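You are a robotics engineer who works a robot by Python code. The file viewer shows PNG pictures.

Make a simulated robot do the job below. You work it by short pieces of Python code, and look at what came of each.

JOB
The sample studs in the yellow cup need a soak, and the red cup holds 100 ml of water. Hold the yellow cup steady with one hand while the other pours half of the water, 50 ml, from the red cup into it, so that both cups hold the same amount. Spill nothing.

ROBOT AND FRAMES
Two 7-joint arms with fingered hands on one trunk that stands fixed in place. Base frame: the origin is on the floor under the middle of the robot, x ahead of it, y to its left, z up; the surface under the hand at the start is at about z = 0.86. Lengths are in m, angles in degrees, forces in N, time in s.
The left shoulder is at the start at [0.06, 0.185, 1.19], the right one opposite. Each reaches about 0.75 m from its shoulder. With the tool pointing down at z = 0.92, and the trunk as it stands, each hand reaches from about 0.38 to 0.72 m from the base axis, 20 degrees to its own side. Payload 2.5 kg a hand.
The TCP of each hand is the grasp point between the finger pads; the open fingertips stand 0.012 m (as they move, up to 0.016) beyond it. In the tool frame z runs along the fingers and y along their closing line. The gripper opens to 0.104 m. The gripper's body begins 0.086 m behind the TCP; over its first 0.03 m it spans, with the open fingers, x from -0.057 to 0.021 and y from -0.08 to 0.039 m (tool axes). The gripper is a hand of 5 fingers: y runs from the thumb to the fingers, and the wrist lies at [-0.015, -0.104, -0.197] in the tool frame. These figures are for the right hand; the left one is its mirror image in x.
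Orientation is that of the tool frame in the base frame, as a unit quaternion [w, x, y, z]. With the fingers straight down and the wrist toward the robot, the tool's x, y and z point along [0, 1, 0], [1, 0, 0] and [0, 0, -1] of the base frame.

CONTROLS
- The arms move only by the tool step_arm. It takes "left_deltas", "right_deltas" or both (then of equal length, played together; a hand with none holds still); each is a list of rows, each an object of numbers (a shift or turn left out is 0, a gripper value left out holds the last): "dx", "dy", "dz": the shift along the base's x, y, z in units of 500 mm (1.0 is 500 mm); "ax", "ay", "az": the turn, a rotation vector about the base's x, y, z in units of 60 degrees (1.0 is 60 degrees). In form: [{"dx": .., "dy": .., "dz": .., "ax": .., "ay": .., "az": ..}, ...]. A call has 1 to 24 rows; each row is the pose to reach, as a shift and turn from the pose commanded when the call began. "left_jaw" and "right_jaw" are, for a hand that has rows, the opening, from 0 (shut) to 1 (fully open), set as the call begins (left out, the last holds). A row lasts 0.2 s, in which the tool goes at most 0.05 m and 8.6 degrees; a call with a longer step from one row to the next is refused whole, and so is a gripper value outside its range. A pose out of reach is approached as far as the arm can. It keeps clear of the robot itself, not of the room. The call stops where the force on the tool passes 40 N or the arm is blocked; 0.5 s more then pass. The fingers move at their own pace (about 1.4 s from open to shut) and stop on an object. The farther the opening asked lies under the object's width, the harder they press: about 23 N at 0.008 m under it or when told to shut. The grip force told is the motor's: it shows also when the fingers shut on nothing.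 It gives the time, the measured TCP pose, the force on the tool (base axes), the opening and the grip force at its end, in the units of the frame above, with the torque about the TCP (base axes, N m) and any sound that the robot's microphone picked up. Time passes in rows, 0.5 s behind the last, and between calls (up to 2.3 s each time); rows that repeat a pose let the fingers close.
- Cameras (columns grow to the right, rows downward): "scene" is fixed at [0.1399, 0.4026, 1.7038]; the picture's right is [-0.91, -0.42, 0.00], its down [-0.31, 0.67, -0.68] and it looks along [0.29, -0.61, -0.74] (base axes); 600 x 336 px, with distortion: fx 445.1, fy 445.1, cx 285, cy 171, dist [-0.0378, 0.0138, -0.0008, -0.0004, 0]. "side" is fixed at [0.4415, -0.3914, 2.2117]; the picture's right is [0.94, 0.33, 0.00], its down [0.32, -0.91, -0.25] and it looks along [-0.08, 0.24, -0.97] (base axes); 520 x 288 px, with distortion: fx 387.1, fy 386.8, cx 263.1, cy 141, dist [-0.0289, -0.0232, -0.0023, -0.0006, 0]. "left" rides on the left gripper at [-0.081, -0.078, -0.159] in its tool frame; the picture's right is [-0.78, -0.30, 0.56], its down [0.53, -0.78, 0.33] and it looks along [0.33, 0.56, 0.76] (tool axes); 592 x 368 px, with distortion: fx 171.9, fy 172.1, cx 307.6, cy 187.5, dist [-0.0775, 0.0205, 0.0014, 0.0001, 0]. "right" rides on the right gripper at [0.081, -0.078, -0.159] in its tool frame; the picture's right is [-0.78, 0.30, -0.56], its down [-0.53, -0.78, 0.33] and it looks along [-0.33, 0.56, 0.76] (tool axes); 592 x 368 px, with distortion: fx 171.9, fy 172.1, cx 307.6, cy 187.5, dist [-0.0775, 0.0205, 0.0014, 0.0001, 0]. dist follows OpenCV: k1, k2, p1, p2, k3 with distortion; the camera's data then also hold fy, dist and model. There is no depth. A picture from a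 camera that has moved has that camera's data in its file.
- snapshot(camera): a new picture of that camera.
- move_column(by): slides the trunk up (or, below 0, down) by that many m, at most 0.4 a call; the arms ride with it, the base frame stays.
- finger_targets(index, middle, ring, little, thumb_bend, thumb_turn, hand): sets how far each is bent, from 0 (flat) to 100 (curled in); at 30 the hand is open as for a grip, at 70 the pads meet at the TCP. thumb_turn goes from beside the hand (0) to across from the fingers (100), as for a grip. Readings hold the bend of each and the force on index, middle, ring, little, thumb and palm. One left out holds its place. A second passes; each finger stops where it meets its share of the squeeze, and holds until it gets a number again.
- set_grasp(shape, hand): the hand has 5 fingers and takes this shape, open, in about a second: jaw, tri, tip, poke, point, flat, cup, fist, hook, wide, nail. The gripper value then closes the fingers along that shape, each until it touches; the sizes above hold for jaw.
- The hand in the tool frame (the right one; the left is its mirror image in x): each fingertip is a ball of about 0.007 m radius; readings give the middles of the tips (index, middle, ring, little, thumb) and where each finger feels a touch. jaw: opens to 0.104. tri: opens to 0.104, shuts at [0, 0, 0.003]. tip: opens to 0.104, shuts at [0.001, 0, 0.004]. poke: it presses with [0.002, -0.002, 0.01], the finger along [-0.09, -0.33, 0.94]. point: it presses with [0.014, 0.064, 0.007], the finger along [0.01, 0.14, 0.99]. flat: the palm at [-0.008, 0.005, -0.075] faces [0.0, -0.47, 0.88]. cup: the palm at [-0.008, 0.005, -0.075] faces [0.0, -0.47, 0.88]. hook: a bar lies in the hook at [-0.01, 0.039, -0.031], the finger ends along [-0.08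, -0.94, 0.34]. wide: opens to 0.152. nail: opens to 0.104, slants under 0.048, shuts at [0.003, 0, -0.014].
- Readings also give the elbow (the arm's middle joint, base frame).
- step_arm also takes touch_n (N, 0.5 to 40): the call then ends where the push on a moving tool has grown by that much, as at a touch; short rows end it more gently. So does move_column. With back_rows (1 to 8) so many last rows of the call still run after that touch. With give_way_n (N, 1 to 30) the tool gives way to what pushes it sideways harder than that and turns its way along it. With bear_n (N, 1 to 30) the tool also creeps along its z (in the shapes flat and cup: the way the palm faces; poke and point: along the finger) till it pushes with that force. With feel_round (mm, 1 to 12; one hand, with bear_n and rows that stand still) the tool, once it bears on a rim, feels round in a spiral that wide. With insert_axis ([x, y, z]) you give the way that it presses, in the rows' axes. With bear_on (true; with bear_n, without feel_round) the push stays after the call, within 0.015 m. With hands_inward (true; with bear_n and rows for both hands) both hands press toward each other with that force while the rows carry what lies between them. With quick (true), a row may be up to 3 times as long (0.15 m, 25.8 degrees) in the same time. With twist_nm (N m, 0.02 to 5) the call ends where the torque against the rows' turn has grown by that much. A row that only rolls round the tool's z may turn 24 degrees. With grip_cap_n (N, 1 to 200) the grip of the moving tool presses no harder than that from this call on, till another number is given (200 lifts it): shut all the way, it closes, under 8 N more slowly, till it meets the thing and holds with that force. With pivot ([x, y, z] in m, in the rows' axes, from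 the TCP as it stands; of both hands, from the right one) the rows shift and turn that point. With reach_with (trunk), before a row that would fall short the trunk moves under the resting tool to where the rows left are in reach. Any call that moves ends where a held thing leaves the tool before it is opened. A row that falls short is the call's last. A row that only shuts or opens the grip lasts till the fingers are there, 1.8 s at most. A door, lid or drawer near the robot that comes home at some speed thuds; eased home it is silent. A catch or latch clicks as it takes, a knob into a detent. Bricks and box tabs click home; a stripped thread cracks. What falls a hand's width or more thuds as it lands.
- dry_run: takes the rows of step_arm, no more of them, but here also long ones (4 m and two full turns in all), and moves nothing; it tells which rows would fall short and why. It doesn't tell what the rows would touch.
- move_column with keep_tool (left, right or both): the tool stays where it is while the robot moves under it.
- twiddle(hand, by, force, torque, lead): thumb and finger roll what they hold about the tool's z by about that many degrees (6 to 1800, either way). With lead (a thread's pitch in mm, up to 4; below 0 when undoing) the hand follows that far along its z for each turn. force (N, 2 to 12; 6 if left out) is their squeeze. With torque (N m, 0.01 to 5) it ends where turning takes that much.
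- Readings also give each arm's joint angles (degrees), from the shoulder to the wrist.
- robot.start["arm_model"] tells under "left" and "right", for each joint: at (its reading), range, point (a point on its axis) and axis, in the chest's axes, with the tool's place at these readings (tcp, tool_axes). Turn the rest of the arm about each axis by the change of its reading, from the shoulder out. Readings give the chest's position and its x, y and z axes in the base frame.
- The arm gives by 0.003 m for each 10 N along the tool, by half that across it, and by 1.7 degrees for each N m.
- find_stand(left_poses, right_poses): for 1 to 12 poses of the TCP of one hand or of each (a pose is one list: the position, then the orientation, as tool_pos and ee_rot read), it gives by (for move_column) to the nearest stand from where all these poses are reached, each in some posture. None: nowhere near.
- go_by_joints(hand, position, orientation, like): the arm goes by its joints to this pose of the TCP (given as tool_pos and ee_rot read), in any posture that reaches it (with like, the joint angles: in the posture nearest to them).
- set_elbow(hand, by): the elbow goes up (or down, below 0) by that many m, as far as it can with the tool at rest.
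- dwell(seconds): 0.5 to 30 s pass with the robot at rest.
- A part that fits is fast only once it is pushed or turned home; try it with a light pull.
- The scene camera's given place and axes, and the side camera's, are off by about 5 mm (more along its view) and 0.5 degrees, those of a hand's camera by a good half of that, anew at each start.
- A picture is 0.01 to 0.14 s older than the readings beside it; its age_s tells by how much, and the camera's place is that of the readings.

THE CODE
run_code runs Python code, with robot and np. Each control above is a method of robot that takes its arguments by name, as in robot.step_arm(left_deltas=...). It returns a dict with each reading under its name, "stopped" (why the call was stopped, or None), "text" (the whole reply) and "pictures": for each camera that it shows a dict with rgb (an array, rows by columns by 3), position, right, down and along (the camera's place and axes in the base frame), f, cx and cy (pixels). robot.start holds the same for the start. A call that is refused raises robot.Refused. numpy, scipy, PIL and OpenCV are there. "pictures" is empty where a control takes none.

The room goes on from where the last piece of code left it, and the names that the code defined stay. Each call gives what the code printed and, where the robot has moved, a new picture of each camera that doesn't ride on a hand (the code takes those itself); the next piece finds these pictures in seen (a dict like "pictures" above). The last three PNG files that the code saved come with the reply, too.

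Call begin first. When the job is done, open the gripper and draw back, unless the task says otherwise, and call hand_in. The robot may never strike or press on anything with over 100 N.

Request:
begin()

```text
The code runs in /workdir/runs/start0.
time: 0.0
left_tool_pos: [0.531, 0.0707, 1.1501]
left_ee_rot: [-0.001, 0.707, 0.707, 0.0]
left_ft_force: [-0.6, 0.3, 0.8]
left_ft_torque: [0.0, -0.01, 0.03]
left_grip_width: 0.1036
left_grip_force: 0.1
left_shape: jaw
left_bend: [30.0, 30.0, 30.0, 30.0, 30.0, 97.0]
left_finger forces: [0.1, 0.0, 0.0, 0.0, 0.0, 0.0]
left_fingertips: [[-0.0054, 0.0584, 0.0024], [0.0121, 0.059, 0.0036], [0.0288, 0.0597, 0.0003], [0.0431, 0.0568, -0.0194], [-0.0005, -0.0594, 0.002]]
left_joint angles: [90.4, 21.6, -55.3, 87.2, 54.0, -104.4, 50.4]
left_elbow: [0.3172, 0.2693, 1.2055]
right_tool_pos: [0.2829, -0.295, 1.1881]
right_ee_rot: [-0.001, 0.707, 0.707, 0.0]
right_ft_force: [0.4, -0.6, 0.5]
right_ft_torque: [-0.01, -0.01, -0.03]
right_grip_width: 0.1036
right_grip_force: 0.1
right_shape: jaw
right_bend: [30.0, 30.0, 30.0, 30.0, 30.0, 97.0]
right_finger forces: [0.0, 0.0, 0.0, 0.0, 0.0, 0.0]
right_fingertips: [[0.0063, 0.0575, 0.003], [-0.0117, 0.0587, 0.0045], [-0.0279, 0.0595, -0.0001], [-0.0431, 0.0572, -0.0191], [-0.0005, -0.0589, 0.0019]]
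right_joint angles: [60.0, 96.0, -3.7, 129.7, 106.9, -101.0, 40.0]
right_elbow: [0.0449, -0.4536, 1.2184]
trunk travel left (down, up): [-0.745, 0.105]
chest position: [0.0038, -0.0014, 1.1902]
chest axes: [[1.0, 0.0002, -0.0031], [-0.0002, 1.0, 0.0013], [0.0031, -0.0013, 1.0]]
at 0 s; pictures: scene, side
```

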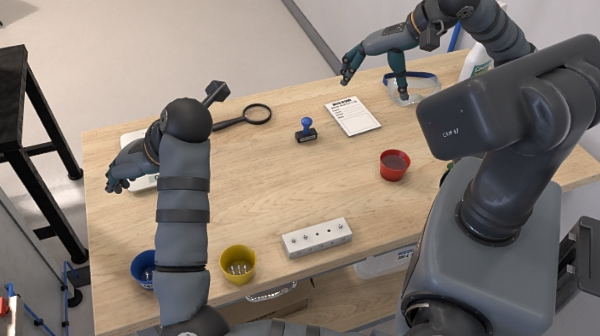

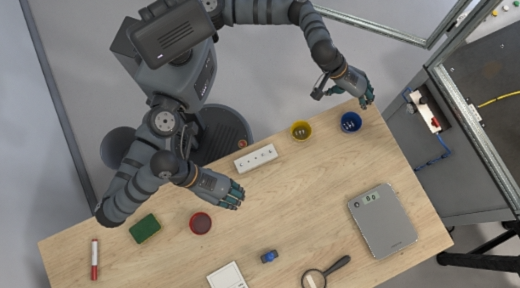

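```python
import numpy as np, cv2
from PIL import Image
print(robot.start.keys())
def save(p,name,s=3,crop=None):
    a=p['rgb'] if isinstance(p,dict) else p
    if crop: a=a[crop[1]:crop[3],crop[0]:crop[2]]
    Image.fromarray(np.ascontiguousarray(a).astype(np.uint8)).resize((int(a.shape[1]*s),int(a.shape[0]*s)),Image.LANCZOS).save(name)
for k,p in robot.start['pictures'].items():
    print(k,{a:b for a,b in p.items() if a!='rgb'})
print(robot.start['arm_model'])
save(robot.start['pictures']['scene'],'scene.png')
save(robot.start['pictures']['side'],'side.png')
l=robot.snapshot(camera='left'); r=robot.snapshot(camera='right')
print(l.keys()); print(l['text'])
L=l['pictures']['left'];R=r['pictures']['right']
save(np.vstack([L['rgb'],R['rgb']]),'hands.png',2)
for p in (L,R): print({a:b for a,b in p.items() if a!='rgb'})
```

```text
dict_keys(['stopped', 'text', 'time', 'left_tool_pos', 'left_ee_rot', 'left_ft_force', 'left_ft_torque', 'left_grip_width', 'left_grip_force', 'left_shape', 'left_bend', 'left_finger forces', 'left_fingertips', 'left_joint angles', 'left_elbow', 'right_tool_pos', 'right_ee_rot', 'right_ft_force', 'right_ft_torque', 'right_grip_width', 'right_grip_force', 'right_shape', 'right_bend', 'right_finger forces', 'right_fingertips', 'right_joint angles', 'right_elbow', 'trunk travel left (down, up)', 'chest position', 'chest axes', 'pictures', 'arm_model'])
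scene {'position': array([0.1399, 0.4026, 1.7038]), 'right': array([-0.906 , -0.4233,  0.    ]), 'down': array([-0.312 ,  0.6678, -0.6758]), 'along': array([ 0.2861, -0.6123, -0.7371]), 'f': 445.1, 'cx': 285.0, 'cy': 171.0, 'fy': 445.1, 'dist': array([-0.0378,  0.0138, -0.0008, -0.0004,  0.    ]), 'model': 'radial', 'age_s': 0.099}
right {'position': array([ 0.205 , -0.2145,  1.3469]), 'right': array([ 0.296 , -0.7785,  0.5535]), 'down': array([-0.7774, -0.533 , -0.334 ]), 'along': array([ 0.555 , -0.3314, -0.763 ]), 'f': 171.9, 'cx': 307.6, 'cy': 187.5, 'fy': 172.1, 'dist': array([-0.0775,  0.0205,  0.0014,  0.0001,  0.    ]), 'model': 'radial', 'age_s': 0.103}
left {'position': array([ 0.4542, -0.0118,  1.3081]), 'right': array([-0.2951, -0.7756, -0.5579]), 'down': array([-0.7772,  0.5346, -0.3321]), 'along': array([ 0.5558,  0.3355, -0.7606]), 'f': 171.9, 'cx': 307.6, 'cy': 187.5, 'fy': 172.1, 'dist': array([-0.0775,  0.0205,  0.0014,  0.0001,  0.    ]), 'model': 'radial', 'age_s': 0.1}
side {'position': array([ 0.4415, -0.3914,  2.2117]), 'right': array([0.9426, 0.334 , 0.    ]), 'down': array([ 0.3234, -0.9128, -0.2496]), 'along': array([-0.0834,  0.2352, -0.9684]), 'f': 387.1, 'cx': 263.1, 'cy': 141.0, 'fy': 386.8, 'dist': array([-0.0289, -0.0232, -0.0023, -0.0006,  0.    ]), 'model': 'radial', 'age_s': 0.112}
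{'left': {'at': [90.36, 21.56, -55.28, 87.24, 54.0, -104.39, 50.38], 'range': [[-66.0, 170.0], [-23.0, 147.0], [-147.0, 147.0], [2.0, 144.0], [-164.0, 164.0], [-115.0, 115.0], [-172.0, 172.0]], 'point': [[0.0564, 0.1264, 0.0], [0.0564, 0.1866, -0.0001], [0.1317, 0.2164, 0.0006], [0.3134, 0.2705, 0.0136], [0.3595, 0.2178, 0.0599], [0.4187, 0.0886, 0.1593], [0.452, 0.0886, 0.1156]], 'axis': [[0.0, -1.0, 0.0013], [-0.0093, 0.0013, 1.0], [-0.93, -0.3675, -0.0082], [0.217, -0.5308, -0.8192], [-0.3411, 0.7451, -0.5731], [-0.6124, -0.6387, -0.4658], [-0.606, 0.0009, 0.7955]], 'slides': [False, False, False, False, False, False, False], 'tcp': [0.5241, 0.0734, -0.0373], 'tool_axes': [[-0.0005, 1.0, -0.0014], [1.0, 0.0005, 0.0052], [0.0052, -0.0014, -1.0]]}, 'right': {'at': [60.01, 96.02, -3.67, 129.67, 106.88, -101.05, 39.98], 'range': [[-66.0, 170.0], [-23.0, 147.0], [-147.0, 147.0], [2.0, 144.0], [-164.0, 164.0], [-115.0, 115.0], [-172.0, 172.0]], 'point': [[0.0564, -0.1232, 0.0003], [0.0564, -0.1834, 0.0004], [0.049, -0.264, 0.0047], [0.0428, -0.452, 0.0315], [0.0878, -0.4159, 0.0926], [0.1715, -0.3066, 0.198], [0.2048, -0.3066, 0.1542]], 'axis': [[0.0, -1.0, 0.0013], [-0.4972, -0.0012, -0.8676], [-0.091, -0.9944, 0.0535], [-0.8292, 0.1054, 0.5489], [0.4825, 0.6305, 0.608], [0.5107, -0.7665, 0.3895], [0.6059, -0.0006, -0.7955]], 'slides': [False, False, False, False, False, False, False], 'tcp': [0.277, -0.2917, 0.0013], 'tool_axes': [[0.0005, 1.0, -0.0003], [1.0, -0.0005, 0.0052], [0.0052, -0.0003, -1.0]]}}
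dict_keys(['stopped', 'text', 'taken', 'pictures'])
taken
{'position': array([ 0.4542, -0.0118,  1.3081]), 'right': array([-0.2951, -0.7756, -0.5579]), 'down': array([-0.7772,  0.5346, -0.3321]), 'along': array([ 0.5558,  0.3355, -0.7606]), 'f': 171.9, 'cx': 307.6, 'cy': 187.5, 'fy': 172.1, 'dist': array([-0.0775,  0.0205,  0.0014,  0.0001,  0.    ]), 'model': 'radial', 'age_s': 0.1}
{'position': array([ 0.205 , -0.2145,  1.3469]), 'right': array([ 0.296 , -0.7785,  0.5535]), 'down': array([-0.7774, -0.533 , -0.334 ]), 'along': array([ 0.555 , -0.3314, -0.763 ]), 'f': 171.9, 'cx': 307.6, 'cy': 187.5, 'fy': 172.1, 'dist': array([-0.0775,  0.0205,  0.0014,  0.0001,  0.    ]), 'model': 'radial', 'age_s': 0.103}
at 0 s; pictures: scene.png, side.png, hands.png
```

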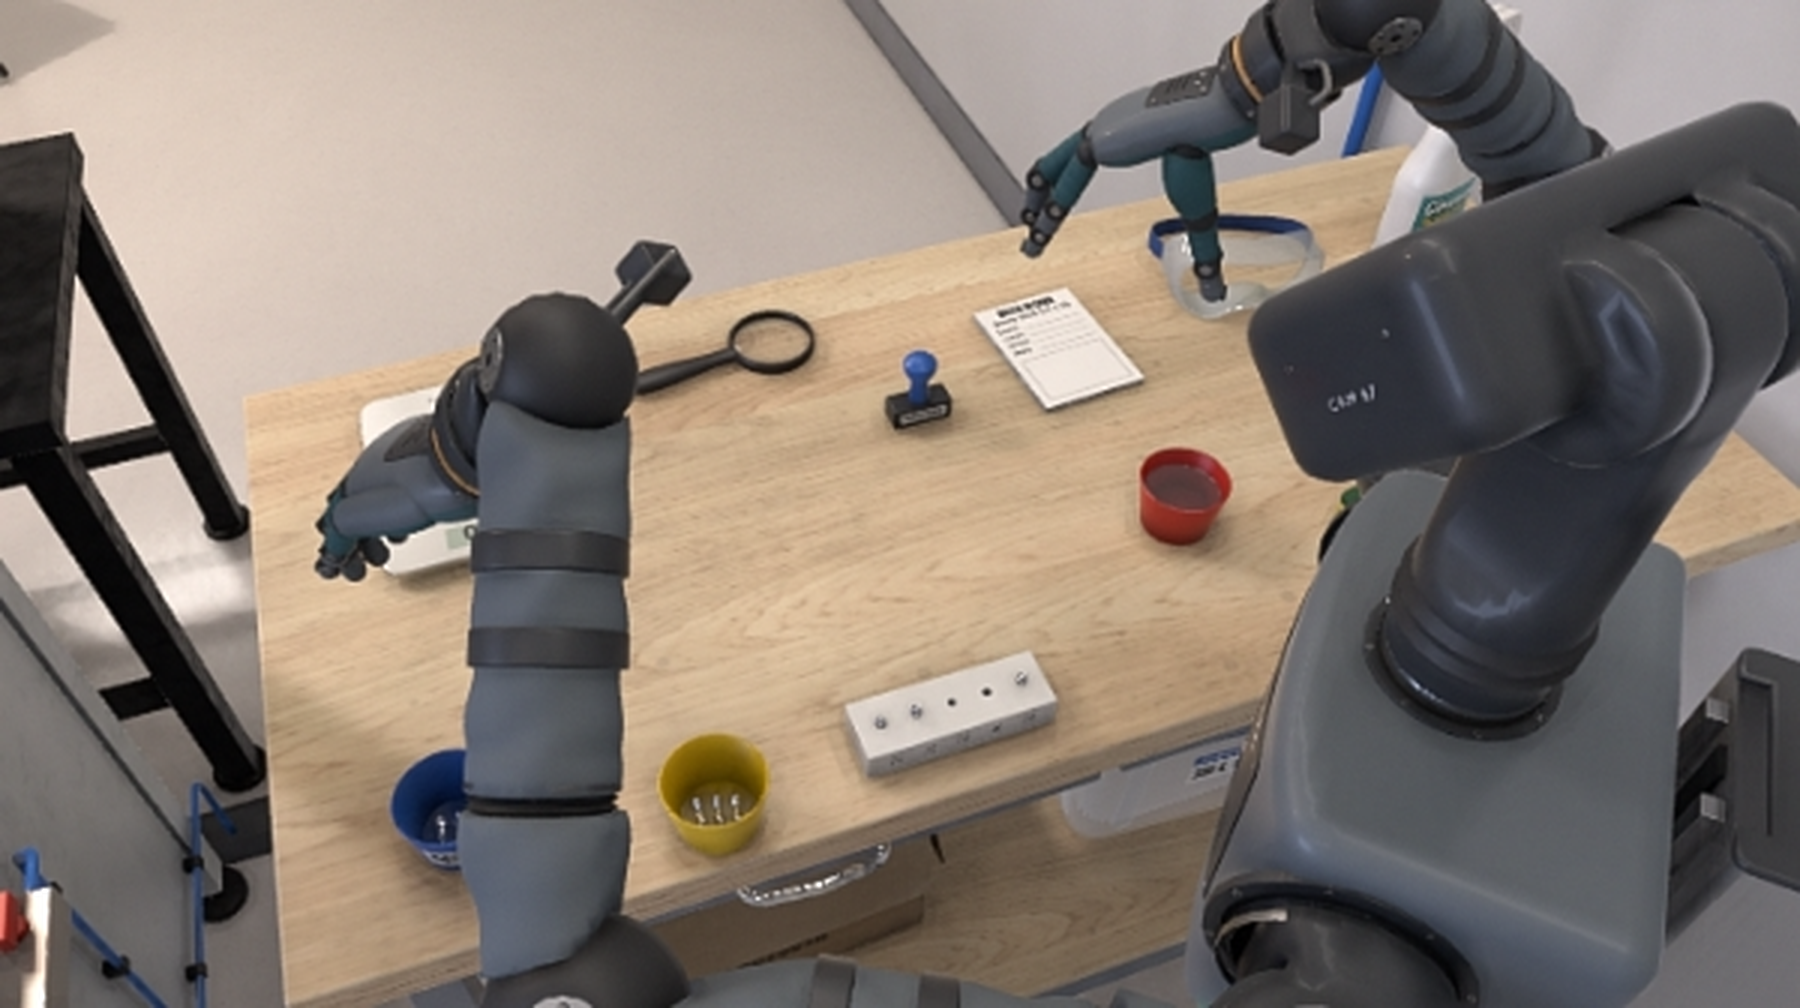

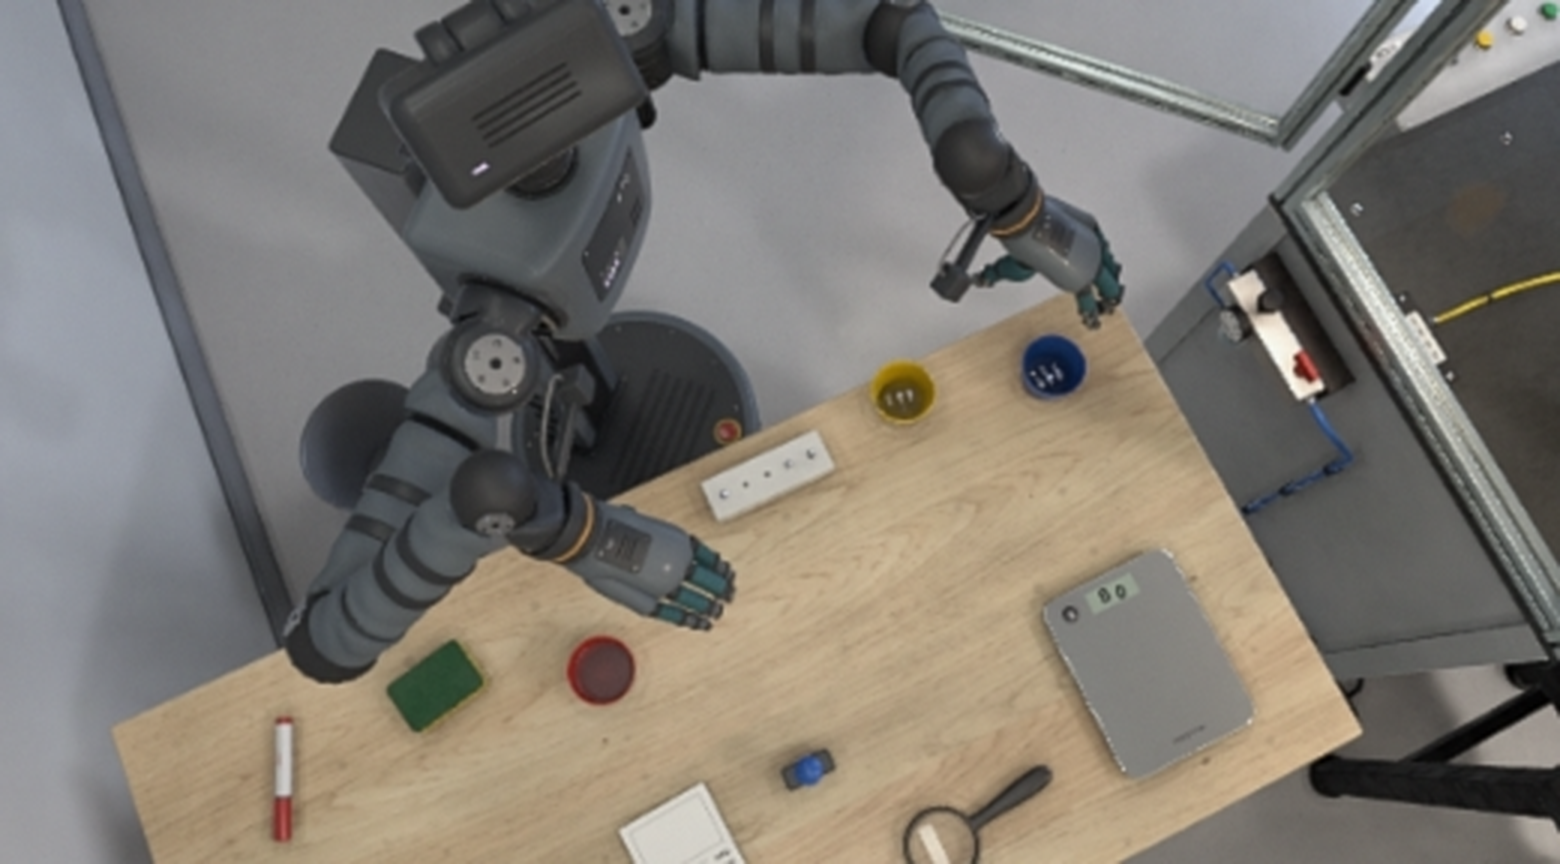

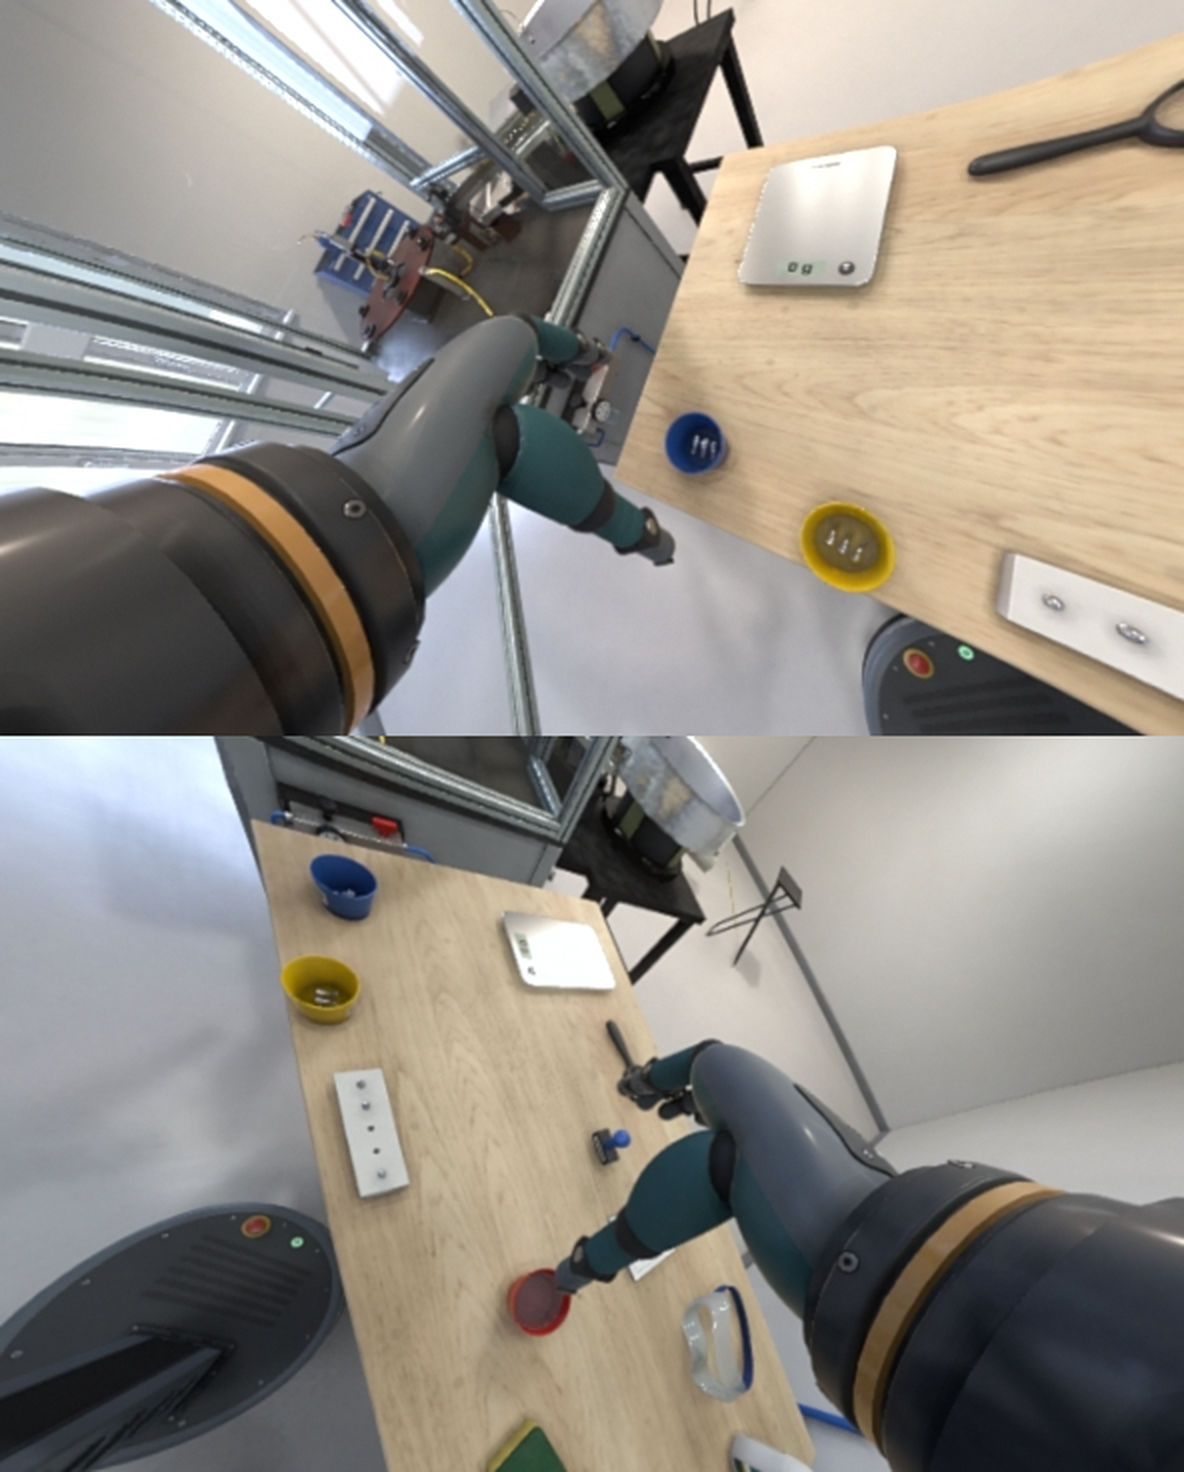

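```python
from scipy.spatial.transform import Rotation as Rot
from scipy.optimize import least_squares
def Kd(p): return np.array([[p['f'],0,p['cx']],[0,p.get('fy',p['f']),p['cy']],[0,0,1.]]),np.array(p['dist'],float)
def Rc(p): return np.array([p['right'],p['down'],p['along']])
def ray(p,u,v):
    K,d=Kd(p)
    n=cv2.undistortPointsIter(np.array([[[u,v]]],float),K,d,None,None,(3,100,1e-9))[0,0]
    w=Rc(p).T@np.array([n[0],n[1],1.]); return w/np.linalg.norm(w)
def proj(p,X):
    X=np.atleast_2d(np.array(X,float)); c=(X-p['position'])@Rc(p).T
    K,d=Kd(p)
    return cv2.projectPoints(c,np.zeros(3),np.zeros(3),K,d)[0][:,0]
def onz(p,u,v,z):
    r=ray(p,u,v); return p['position']+r*(z-p['position'][2])/r[2]
def tri(obs):
    A=np.zeros((3,3));b=np.zeros(3)
    for p,u,v in obs:
        r=ray(p,u,v);M=np.eye(3)-np.outer(r,r);A+=M;b+=M@p['position']
    X=np.linalg.solve(A,b)
    return X.round(4),[ (proj(p,X)[0]-[u,v]).round(1) for p,u,v in obs]
S0=robot.start['pictures']['scene'];D0=robot.start['pictures']['side'];L0=L;R0=R
def q(x,s): return (x+.5)/s-.5
def o(p,u,v,s,oy=0): return (p,q(u,s),q(v-oy,s))
print('yellow rim',tri([o(S0,714,780,3),o(D0,903,391,3),o(L0,848,547,2),o(R0,320,980,2,736)]))
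print('red rim',tri([o(S0,1186,483,3),o(D0,601,670,3),o(R0,539,1302,2,736)]))
print('blue rim',tri([o(D0,1054,366,3),o(L0,695,443,2),o(R0,344,876,2,736)]))
print('table corner far left',tri([o(S0,245,398,3),o(D0,1361,733,3),o(L0,724,155,2),o(R0,598,903,2,736)]))
print('table corner near left',tri([o(D0,1102,282,3),o(L0,617,470,2),o(R0,252,821,2,736)]))
for n,(u,v) in dict(c3=(113,730),scale1=(1042,605),scale2=(1168,545),scale3=(1256,718),scale4=(1132,780),b1=(702,484),b2=(818,431),b3=(834,468),b4=(720,521),sponge=(435,686),stamp=(808,768),pad=(702,786)).items():
    print(n,onz(D0,q(u,3),q(v,3),.87).round(3))
def crop(p,X,w=40,s=8):
    u,v=proj(p,X)[0].round().astype(int)
    a=np.pad(p['rgb'],((w,w),(w,w),(0,0)))[v:v+2*w,u:u+2*w]
    return cv2.resize(a,None,fx=s,fy=s,interpolation=cv2.INTER_CUBIC)
Y=tri([o(S0,714,780,3),o(D0,903,391,3),o(L0,848,547,2),o(R0,320,980,2,736)])[0]
Rd=tri([o(S0,1186,483,3),o(D0,601,670,3),o(R0,539,1302,2,736)])[0]
save(np.vstack([np.hstack([crop(p,Y,30,7) for p in (S0,D0,L0,R0)]),np.hstack([crop(p,Rd,30,7) for p in (S0,D0,R0,R0)])]),'c.png',1)
```

```text
yellow rim (array([0.4358, 0.0088, 0.9116]), [array([-2.2, -0.8]), array([-0.9, -1.2]), array([-0.3,  0.8]), array([2.4, 1.7])])
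red rim (array([ 0.2219, -0.4074,  0.9015]), [array([-2.6,  0.6]), array([-0.8, -0.7]), array([1.3, 1.7])])
blue rim (array([0.5949, 0.099 , 0.9087]), [array([-0.6, -1.3]), array([-0.8, -0.1]), array([2.5, 1.6])])
table corner far left (array([ 1.0553, -0.1851,  0.8618]), [array([-2.9, -0.2]), array([-0.7, -1.7]), array([ 1.2, -0.3]), array([0.9, 0.9])])
table corner near left (array([0.6286, 0.2459, 0.8563]), [array([-0. , -1.5]), array([-0.4,  2.2]), array([6.4, 2.7])])
c3 [-0.278 -0.662  0.87 ]
scale1 [ 0.671 -0.172  0.87 ]
scale2 [ 0.79  -0.056  0.87 ]
scale3 [ 0.937 -0.214  0.87 ]
scale4 [ 0.822 -0.325  0.87 ]
b1 [ 0.252 -0.169  0.87 ]
b2 [ 0.36  -0.063  0.87 ]
b3 [ 0.393 -0.099  0.87 ]
b4 [ 0.288 -0.203  0.87 ]
sponge [ 0.049 -0.49   0.87 ]
stamp [ 0.477 -0.432  0.87 ]
pad [ 0.372 -0.49   0.87 ]
at 0 s; pictures: c.png
```

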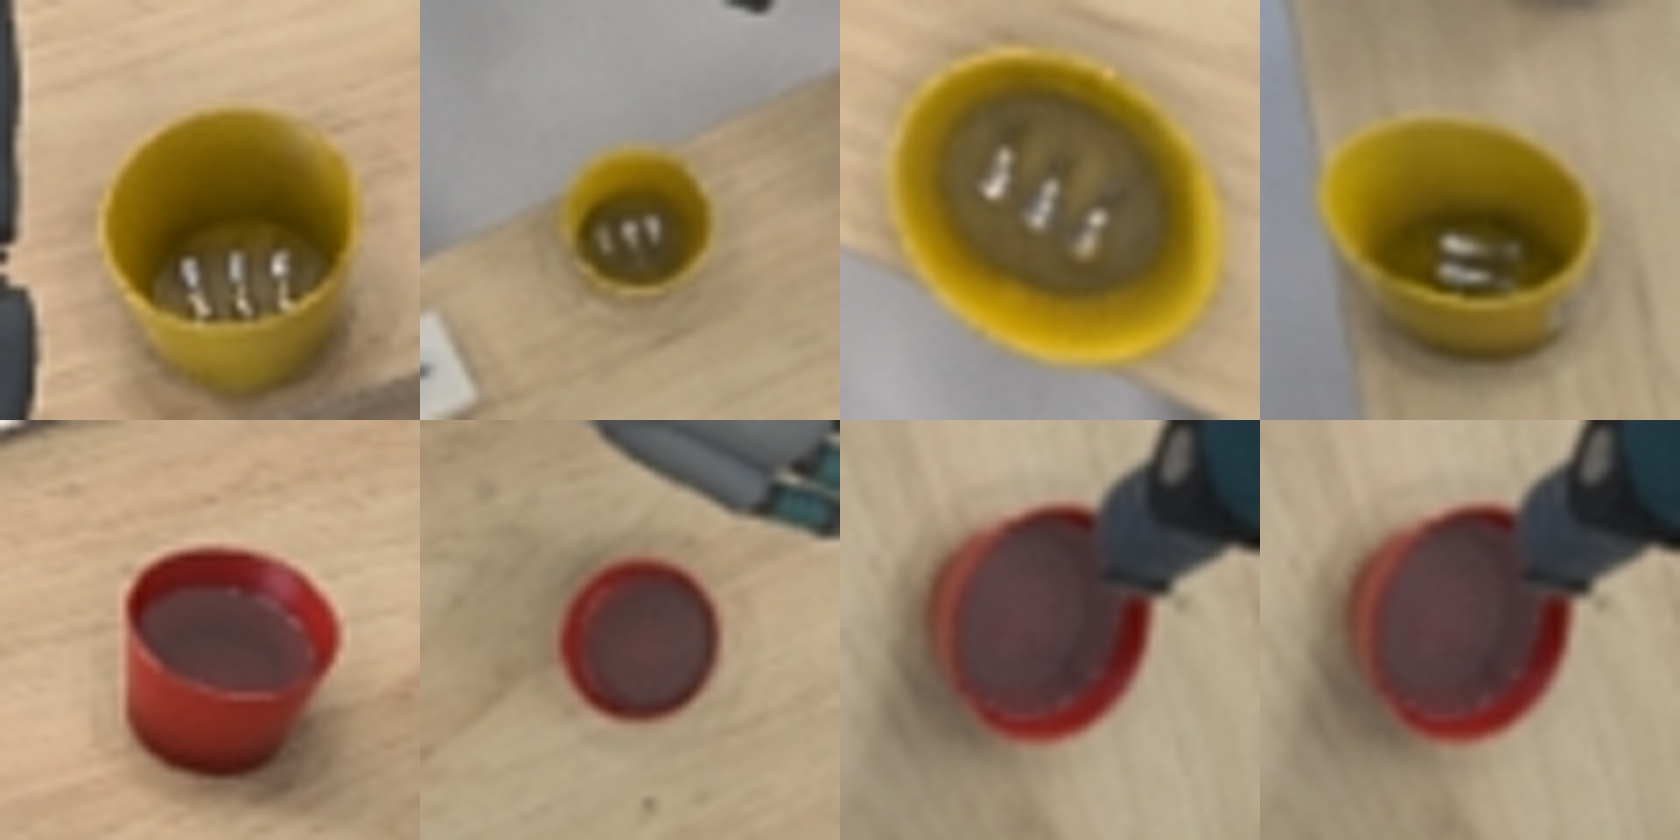

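```python
state={'last':robot.start}
def quat2R(qw): return Rot.from_quat([qw[1],qw[2],qw[3],qw[0]])
def R2quat(R):
    x=R.as_quat(); return [float(x[3]),float(x[0]),float(x[1]),float(x[2])]
def pose(h): 
    r=state['last']; return np.array(r[h+'_tool_pos'],float),quat2R(r[h+'_ee_rot'])
def ori(h,psi,phi):
    a,b=np.radians([psi,phi])
    z=np.array([np.cos(b)*np.cos(a),np.cos(b)*np.sin(a),-np.sin(b)])
    x=np.array([np.sin(b)*np.cos(a),np.sin(b)*np.sin(a),np.cos(b)])
    if h=='left': x=-x
    return Rot.from_matrix(np.array([x,np.cross(z,x),z]).T)
def row(p0,R0_,p,R_):
    d=(np.array(p)-p0)/.5; a=np.degrees((R_*R0_.inv()).as_rotvec())/60
    return dict(dx=float(d[0]),dy=float(d[1]),dz=float(d[2]),ax=float(a[0]),ay=float(a[1]),az=float(a[2]))
def dry(h,poses):
    p0,R0_=pose(h)
    r=robot.dry_run(**{h+'_deltas':[row(p0,R0_,p,R_) for p,R_ in poses]})
    return r['text']
for z in (.9,1.0,1.2,1.5): print(z,[onz(D0,q(u,3),q(v,3),z).round(2) for u,v in [(940,20),(1280,130),(1290,210),(1490,510)]])
for psi in (0,30,45,60,90):
  for phi in (40,):
    print('R grasp',psi,phi,dry('right',[([.222,-.407,1.0],ori('right',psi,phi)),([.222,-.407,.89],ori('right',psi,phi))]))
for psi in (-90,-60,-30):
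    print('L grasp',psi,dry('left',[([.436,.009,1.0],ori('left',psi,40)),([.436,.009,.89],ori('left',psi,40))]))
for psi in (30,60,90):
    print('scale',psi,dry('right',[([.5,-.25,1.0],ori('right',psi,40)),([.79,-.19,.92],ori('right',psi,40))]))
```

```text
0.9 [array([0.33, 0.5 , 0.9 ]), array([0.78, 0.49, 0.9 ]), array([0.82, 0.39, 0.9 ]), array([1.13, 0.1 , 0.9 ])]
1.0 [array([0.34, 0.43, 1.  ]), array([0.76, 0.43, 1.  ]), array([0.79, 0.33, 1.  ]), array([1.08, 0.06, 1.  ])]
1.2 [array([0.36, 0.29, 1.2 ]), array([0.7 , 0.29, 1.2 ]), array([0.73, 0.21, 1.2 ]), array([ 0.97, -0.01,  1.2 ])]
1.5 [array([0.38, 0.09, 1.5 ]), array([0.63, 0.09, 1.5 ]), array([0.65, 0.03, 1.5 ]), array([ 0.82, -0.12,  1.5 ])]
R grasp 0 40 right hand would fall short: row 1, 2 (row 1: joint 4 at its end (1 is at the shoulder); short by 0.17 m and 75.0 degrees; another posture of the arm reaches the last pose; with reach_with the robot looks for a place from which the rows are in reach)
right fingertips at the last pose, as now bent (base frame): [[0.228, -0.464, 0.893], [0.218, -0.465, 0.88], [0.204, -0.465, 0.869], [0.18, -0.463, 0.87], [0.223, -0.347, 0.889]]
R grasp 30 40 right hand would fall short: row 1, 2 (row 1: joint 2, 4 at its end (1 is at the shoulder); short by 0.1 m and 35.0 degrees; another posture of the arm reaches the last pose; with reach_with the robot looks for a place from which the rows are in reach)
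right fingertips at the last pose, as now bent (base frame): [[0.256, -0.453, 0.893], [0.248, -0.459, 0.88], [0.236, -0.466, 0.869], [0.214, -0.476, 0.87], [0.194, -0.354, 0.889]]
R grasp 45 40 right hand would fall short: row 1, 2 (row 1: joint 2 at its end (1 is at the shoulder); short by 0.08 m and 24.0 degrees; another posture of the arm reaches the last pose; with reach_with the robot looks for a place from which the rows are in reach)
right fingertips at the last pose, as now bent (base frame): [[0.267, -0.443, 0.893], [0.261, -0.451, 0.88], [0.251, -0.461, 0.869], [0.232, -0.476, 0.87], [0.181, -0.363, 0.889]]
R grasp 60 40 every row is in reach
right fingertips at the last pose, as now bent (base frame): [[0.275, -0.43, 0.893], [0.271, -0.439, 0.88], [0.264, -0.451, 0.869], [0.25, -0.471, 0.87], [0.172, -0.375, 0.889]]
R grasp 90 40 every row is in reach
right fingertips at the last pose, as now bent (base frame): [[0.28, -0.4, 0.893], [0.281, -0.41, 0.88], [0.281, -0.424, 0.869], [0.279, -0.448, 0.87], [0.163, -0.404, 0.889]]
L grasp -90 every row is in reach
left fingertips at the last pose, as now bent (base frame): [[0.493, 0.004, 0.892], [0.494, 0.014, 0.879], [0.495, 0.028, 0.868], [0.492, 0.052, 0.869], [0.376, 0.008, 0.888]]
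L grasp -60 every row is in reach
left fingertips at the last pose, as now bent (base frame): [[0.488, 0.034, 0.892], [0.484, 0.043, 0.879], [0.478, 0.055, 0.868], [0.463, 0.075, 0.869], [0.385, -0.021, 0.888]]
L grasp -30 left hand would fall short: row 1, 2 (row 1: joint 6, 7 at its end (1 is at the shoulder); short by 0.01 m and 4.0 degrees; another posture of the arm reaches the last pose; with reach_with the robot looks for a place from which the rows are in reach)
left fingertips at the last pose, as now bent (base frame): [[0.469, 0.057, 0.892], [0.461, 0.063, 0.879], [0.449, 0.071, 0.868], [0.427, 0.08, 0.869], [0.407, -0.042, 0.888]]
scale 30 right hand would fall short: row 2 (row 2: the arm is stretched; short by 0.034 m and 0.0 degrees; no clear posture reaches the last pose from here; with reach_with the robot looks for a place from which the rows are in reach)
right fingertips at the last pose, as now bent (base frame): [[0.824, -0.236, 0.923], [0.816, -0.242, 0.91], [0.804, -0.249, 0.899], [0.782, -0.259, 0.9], [0.762, -0.137, 0.919]]
scale 60 right hand would fall short: row 2 (row 2: the arm is stretched; short by 0.065 m and 0.0 degrees; no clear posture reaches the last pose from here; with reach_with the robot looks for a place from which the rows are in reach)
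right fingertips at the last pose, as now bent (base frame): [[0.843, -0.213, 0.923], [0.839, -0.222, 0.91], [0.832, -0.234, 0.899], [0.818, -0.254, 0.9], [0.74, -0.158, 0.919]]
scale 90 right hand would fall short: row 2 (row 2: the arm is stretched; short by 0.158 m and 0.0 degrees; no clear posture reaches the last pose from here; with reach_with the robot looks for a place from which the rows are in reach)
right fingertips at the last pose, as now bent (base frame): [[0.848, -0.183, 0.923], [0.849, -0.193, 0.91], [0.849, -0.207, 0.899], [0.847, -0.231, 0.9], [0.731, -0.187, 0.919]]
at 0 s; pictures: scene, side
```

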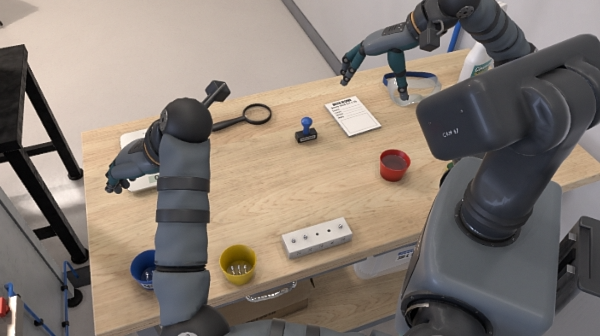

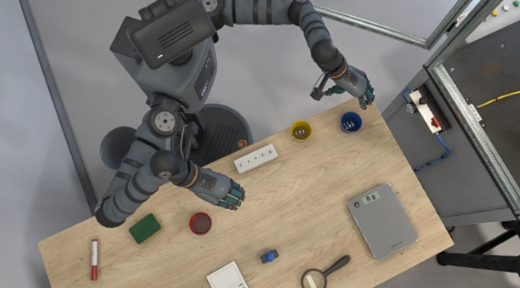

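```python
print('bottle',onz(S0,q(1420,3),q(250,3),.95),onz(S0,q(1490,3),q(20,3),1.1),onz(R0,q(770,2),q(1460-736,2),.87))
print('goggles',tri([o(S0,1235,270,3),o(R0,718,1345,2,736)]))
cmd={h:pose(h) for h in ('left','right')}
def show(r,hs=('left','right')):
    print('t',r['time'],'stopped',r['stopped'])
    for h in hs:
        if h+'_tool_pos' not in r: continue
        print(h,'pos',r[h+'_tool_pos'],'rot',r[h+'_ee_rot'],'F',r[h+'_ft_force'],'T',r[h+'_ft_torque'],'w',r[h+'_grip_width'],'gf',r[h+'_grip_force'],'ff',r.get(h+'_finger forces'),'J',r[h+'_joint angles'],'elb',r[h+'_elbow'])
    print('chest',r.get('chest position'))
def upd(r):
    d=dict(state['last']); d.update(r); state['last']=d; return r
def interp(p0,R0_,p1,R1,n,smooth=True):
    rv=(R1*R0_.inv()).as_rotvec(); out=[]
    for i in range(1,n+1):
        s=i/n
        if smooth: s=.5-.5*np.cos(np.pi*s)
        out.append((p0+(np.array(p1)-p0)*s,Rot.from_rotvec(rv*s)*R0_))
    return out
def play(paths,**kw):
    n=len(next(iter(paths.values()))); r=None
    for i in range(0,n,24):
        a={h+'_deltas':[row(*cmd[h],p,R_) for p,R_ in P[i:i+24]] for h,P in paths.items()}
        r=upd(robot.step_arm(**a,**kw))
        for h,P in paths.items():
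            cmd[h]=P[i:i+24][-1]
            pm,Rm=pose(h)
            e=np.linalg.norm(pm-cmd[h][0]); ea=np.degrees((Rm*cmd[h][1].inv()).magnitude())
            if r['stopped'] or e>.006 or ea>3:
                print('!!',h,'err',e,ea,r['stopped'],r['text'][:400]); cmd[h]=(pm,Rm); return r
        if r['stopped']: return r
    return r
def go(tg,v=.03,w=6,n=None,**kw):
    if n is None:
        n=2
        for h,(p,R_) in tg.items():
            n=max(n,int(np.ceil(1.58*np.linalg.norm(np.array(p)-cmd[h][0])/v)),int(np.ceil(1.58*np.degrees((R_*cmd[h][1].inv()).magnitude())/w)))
    return play({h:interp(*cmd[h],np.array(p,float),R_,n) for h,(p,R_) in tg.items()},**kw)
pics=[]
def snap(c):
    p=robot.snapshot(camera=c)['pictures'][c]; p['cam']=c; p['state']=dict(state['last']); pics.append(p); return p
r=go({'right':([.222,-.407,1.02],ori('right',80,55)),'left':([.436,.009,1.03],ori('left',-80,55))})
show(r)
a=snap('left');b=snap('right')
save(np.vstack([a['rgb'],b['rgb']]),'hands.png',2)
```

```text
bottle [ 0.0929699  -0.75511247  0.95      ] [ 0.09917096 -0.92600774  1.1       ] [ 0.12538968 -0.92629883  0.87      ]
goggles (array([ 0.259 , -0.7602,  0.8702]), [array([-1.1, -0.3]), array([-0.1,  1.1])])
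t 3.6 stopped None
left pos [0.4331, 0.0109, 1.0294] rot [0.232, 0.612, 0.731, -0.195] F [1.5, -0.1, -1.2] T [-0.01, 0.02, -0.01] w 0.1036 gf 0.0 ff [0.1, 0.0, 0.0, 0.0, 0.0, 0.1] J [51.8, 36.1, -49.2, 130.3, 38.1, -85.7, 92.3] elb [0.2455, 0.3305, 1.0585]
right pos [0.2231, -0.4058, 1.0219] rot [-0.192, 0.73, 0.613, 0.232] F [0.0, -0.8, 0.2] T [-0.04, 0.02, -0.01] w 0.1038 gf 0.1 ff [0.1, 0.2, 0.0, 0.0, 0.1, 0.0] J [98.2, 137.8, -94.4, 111.7, 126.7, -65.3, -12.4] elb [-0.1251, -0.3815, 1.1608]
chest [0.0016, -0.001, 1.1896]
at 4 s; pictures: scene, side, hands.png
```

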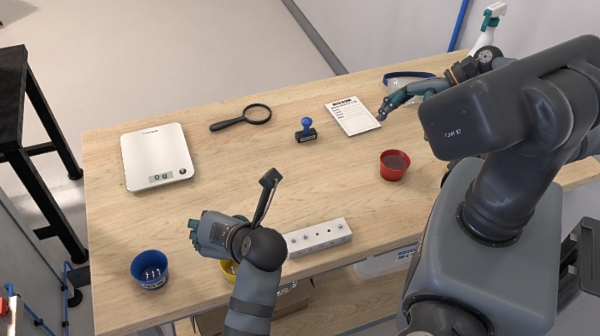

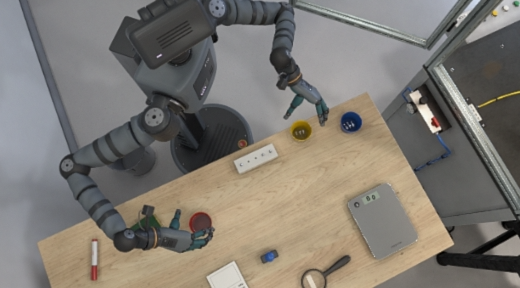

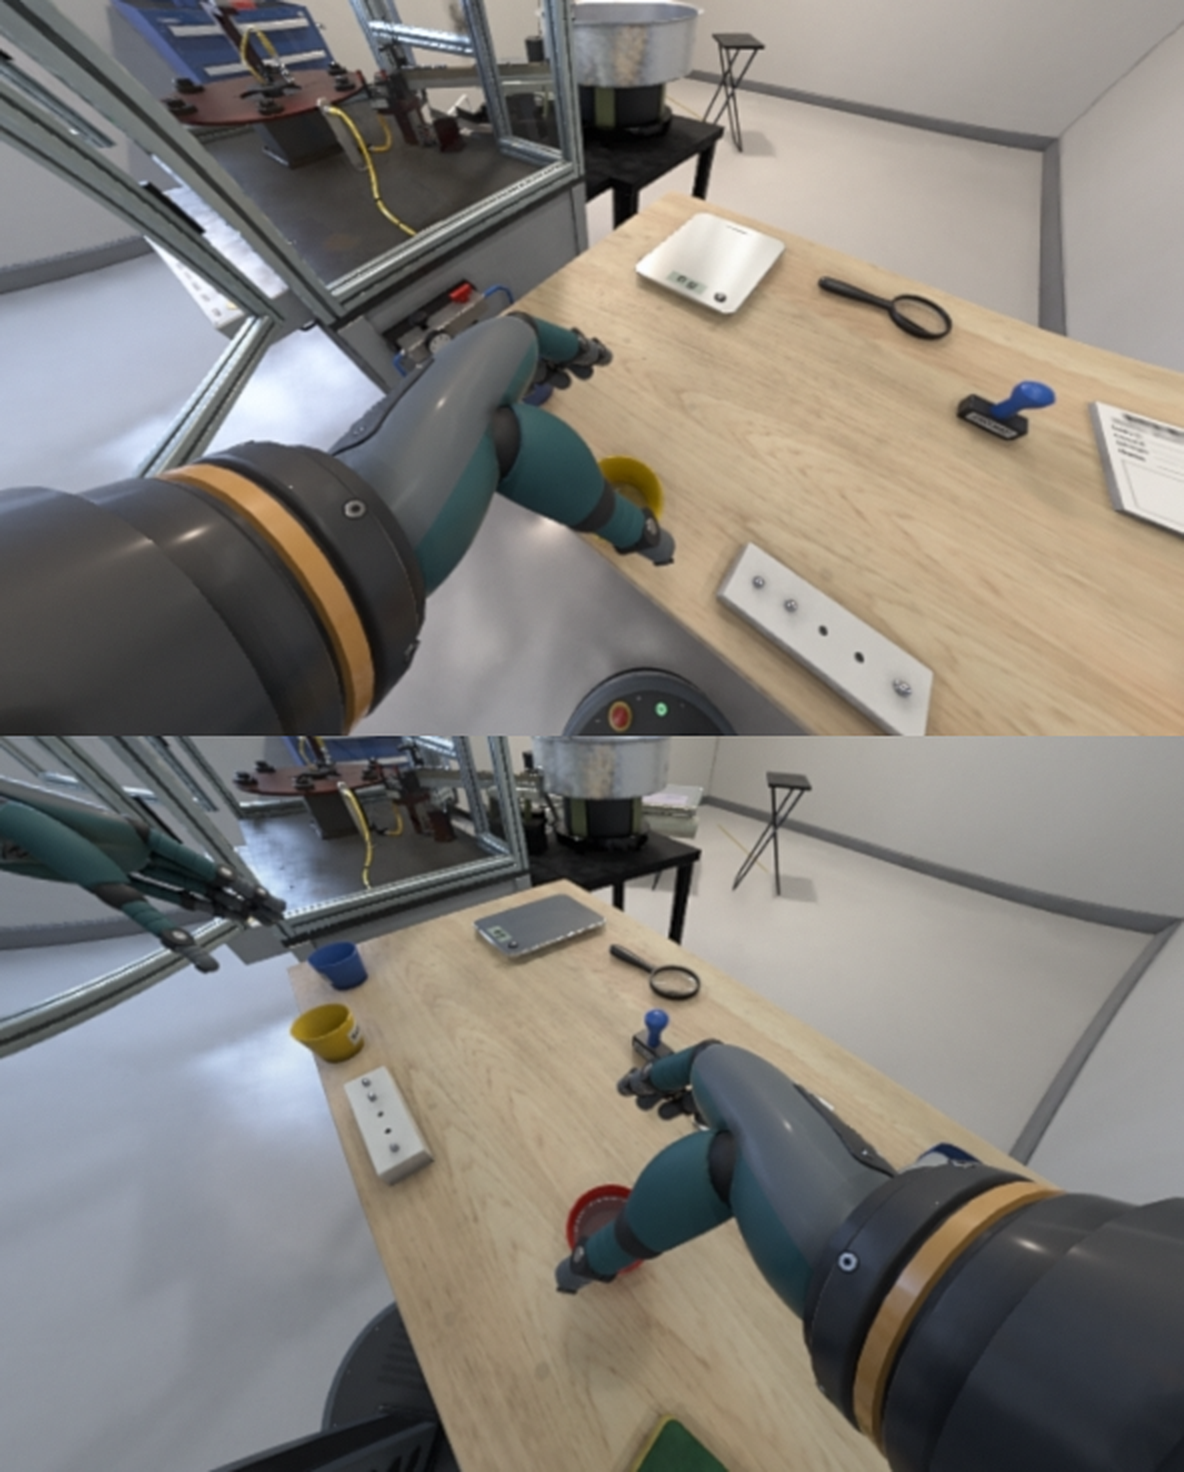

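```python
r=upd(robot.set_grasp(shape='tri',hand='right')); print(r['right_fingertips'],r['right_bend'])
ims=[]
for tR,tL in [(([.24,-.47,.99],ori('right',80,55)),([.44,.08,1.0],ori('left',-80,55))),
              (([.30,-.44,.98],ori('right',90,70)),([.50,.05,.99],ori('left',-90,70)))]:
    r=go({'right':tR,'left':tL}); show(r)
    a=snap('left');b=snap('right'); ims.append(np.hstack([a['rgb'],b['rgb']]))
save(np.vstack(ims),'hands.png',1.6)
save(np.vstack([np.hstack([crop(p,Y-[0,0,.02],55,6) for p in pics[2::2]]),np.hstack([crop(p,Rd-[0,0,.02],55,6) for p in pics[3::2]])]),'c.png',1)
```

```text
[[0.0089, 0.0578, 0.003], [-0.0088, 0.0586, 0.0043], [-0.025, -0.0072, -0.0526], [-0.0369, -0.0094, -0.0544], [-0.0005, -0.0589, 0.0019]] [31.0, 30.0, 93.0, 92.0, 30.0, 97.0]
t 6.0 stopped None
left pos [0.4386, 0.0806, 0.9991] rot [0.232, 0.612, 0.731, -0.195] F [0.4, 0.3, -0.8] T [-0.02, 0.01, -0.01] w 0.1036 gf 0.0 ff [0.0, 0.1, 0.0, 0.0, 0.1, 0.1] J [40.8, 52.7, -42.5, 130.8, 43.7, -69.9, 84.6] elb [0.1845, 0.3911, 1.0663]
right pos [0.2405, -0.4668, 0.9911] rot [-0.193, 0.73, 0.614, 0.232] F [0.0, 0.3, 0.1] T [0.02, -0.01, 0.01] w 0.1021 gf 0.1 ff [0.1, 0.0, 0.1, 0.0, 0.0, 0.0] J [102.3, 127.6, -101.6, 92.1, 128.7, -68.0, -22.8] elb [-0.0851, -0.4122, 1.1534]
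chest [0.0017, -0.001, 1.1896]
t 7.5 stopped None
left pos [0.4978, 0.0516, 0.9899] rot [0.122, 0.697, 0.695, -0.124] F [0.1, 0.4, 0.3] T [0.0, 0.0, -0.05] w 0.1036 gf 0.0 ff [0.0, 0.1, 0.0, 0.0, 0.0, 0.0] J [57.3, 36.2, -52.4, 109.5, 46.2, -78.3, 64.6] elb [0.2582, 0.3333, 1.0765]
right pos [0.2996, -0.4386, 0.9809] rot [-0.123, 0.698, 0.694, 0.123] F [0.3, -0.1, -1.0] T [-0.02, -0.01, -0.01] w 0.1021 gf 0.1 ff [0.0, 0.0, 0.0, 0.0, 0.0, 0.1] J [97.6, 118.3, -99.3, 102.9, 115.5, -57.6, -17.2] elb [-0.0487, -0.431, 1.1712]
chest [0.0021, -0.0014, 1.1903]
at 7 s; pictures: scene, side, hands.png, c.png
```

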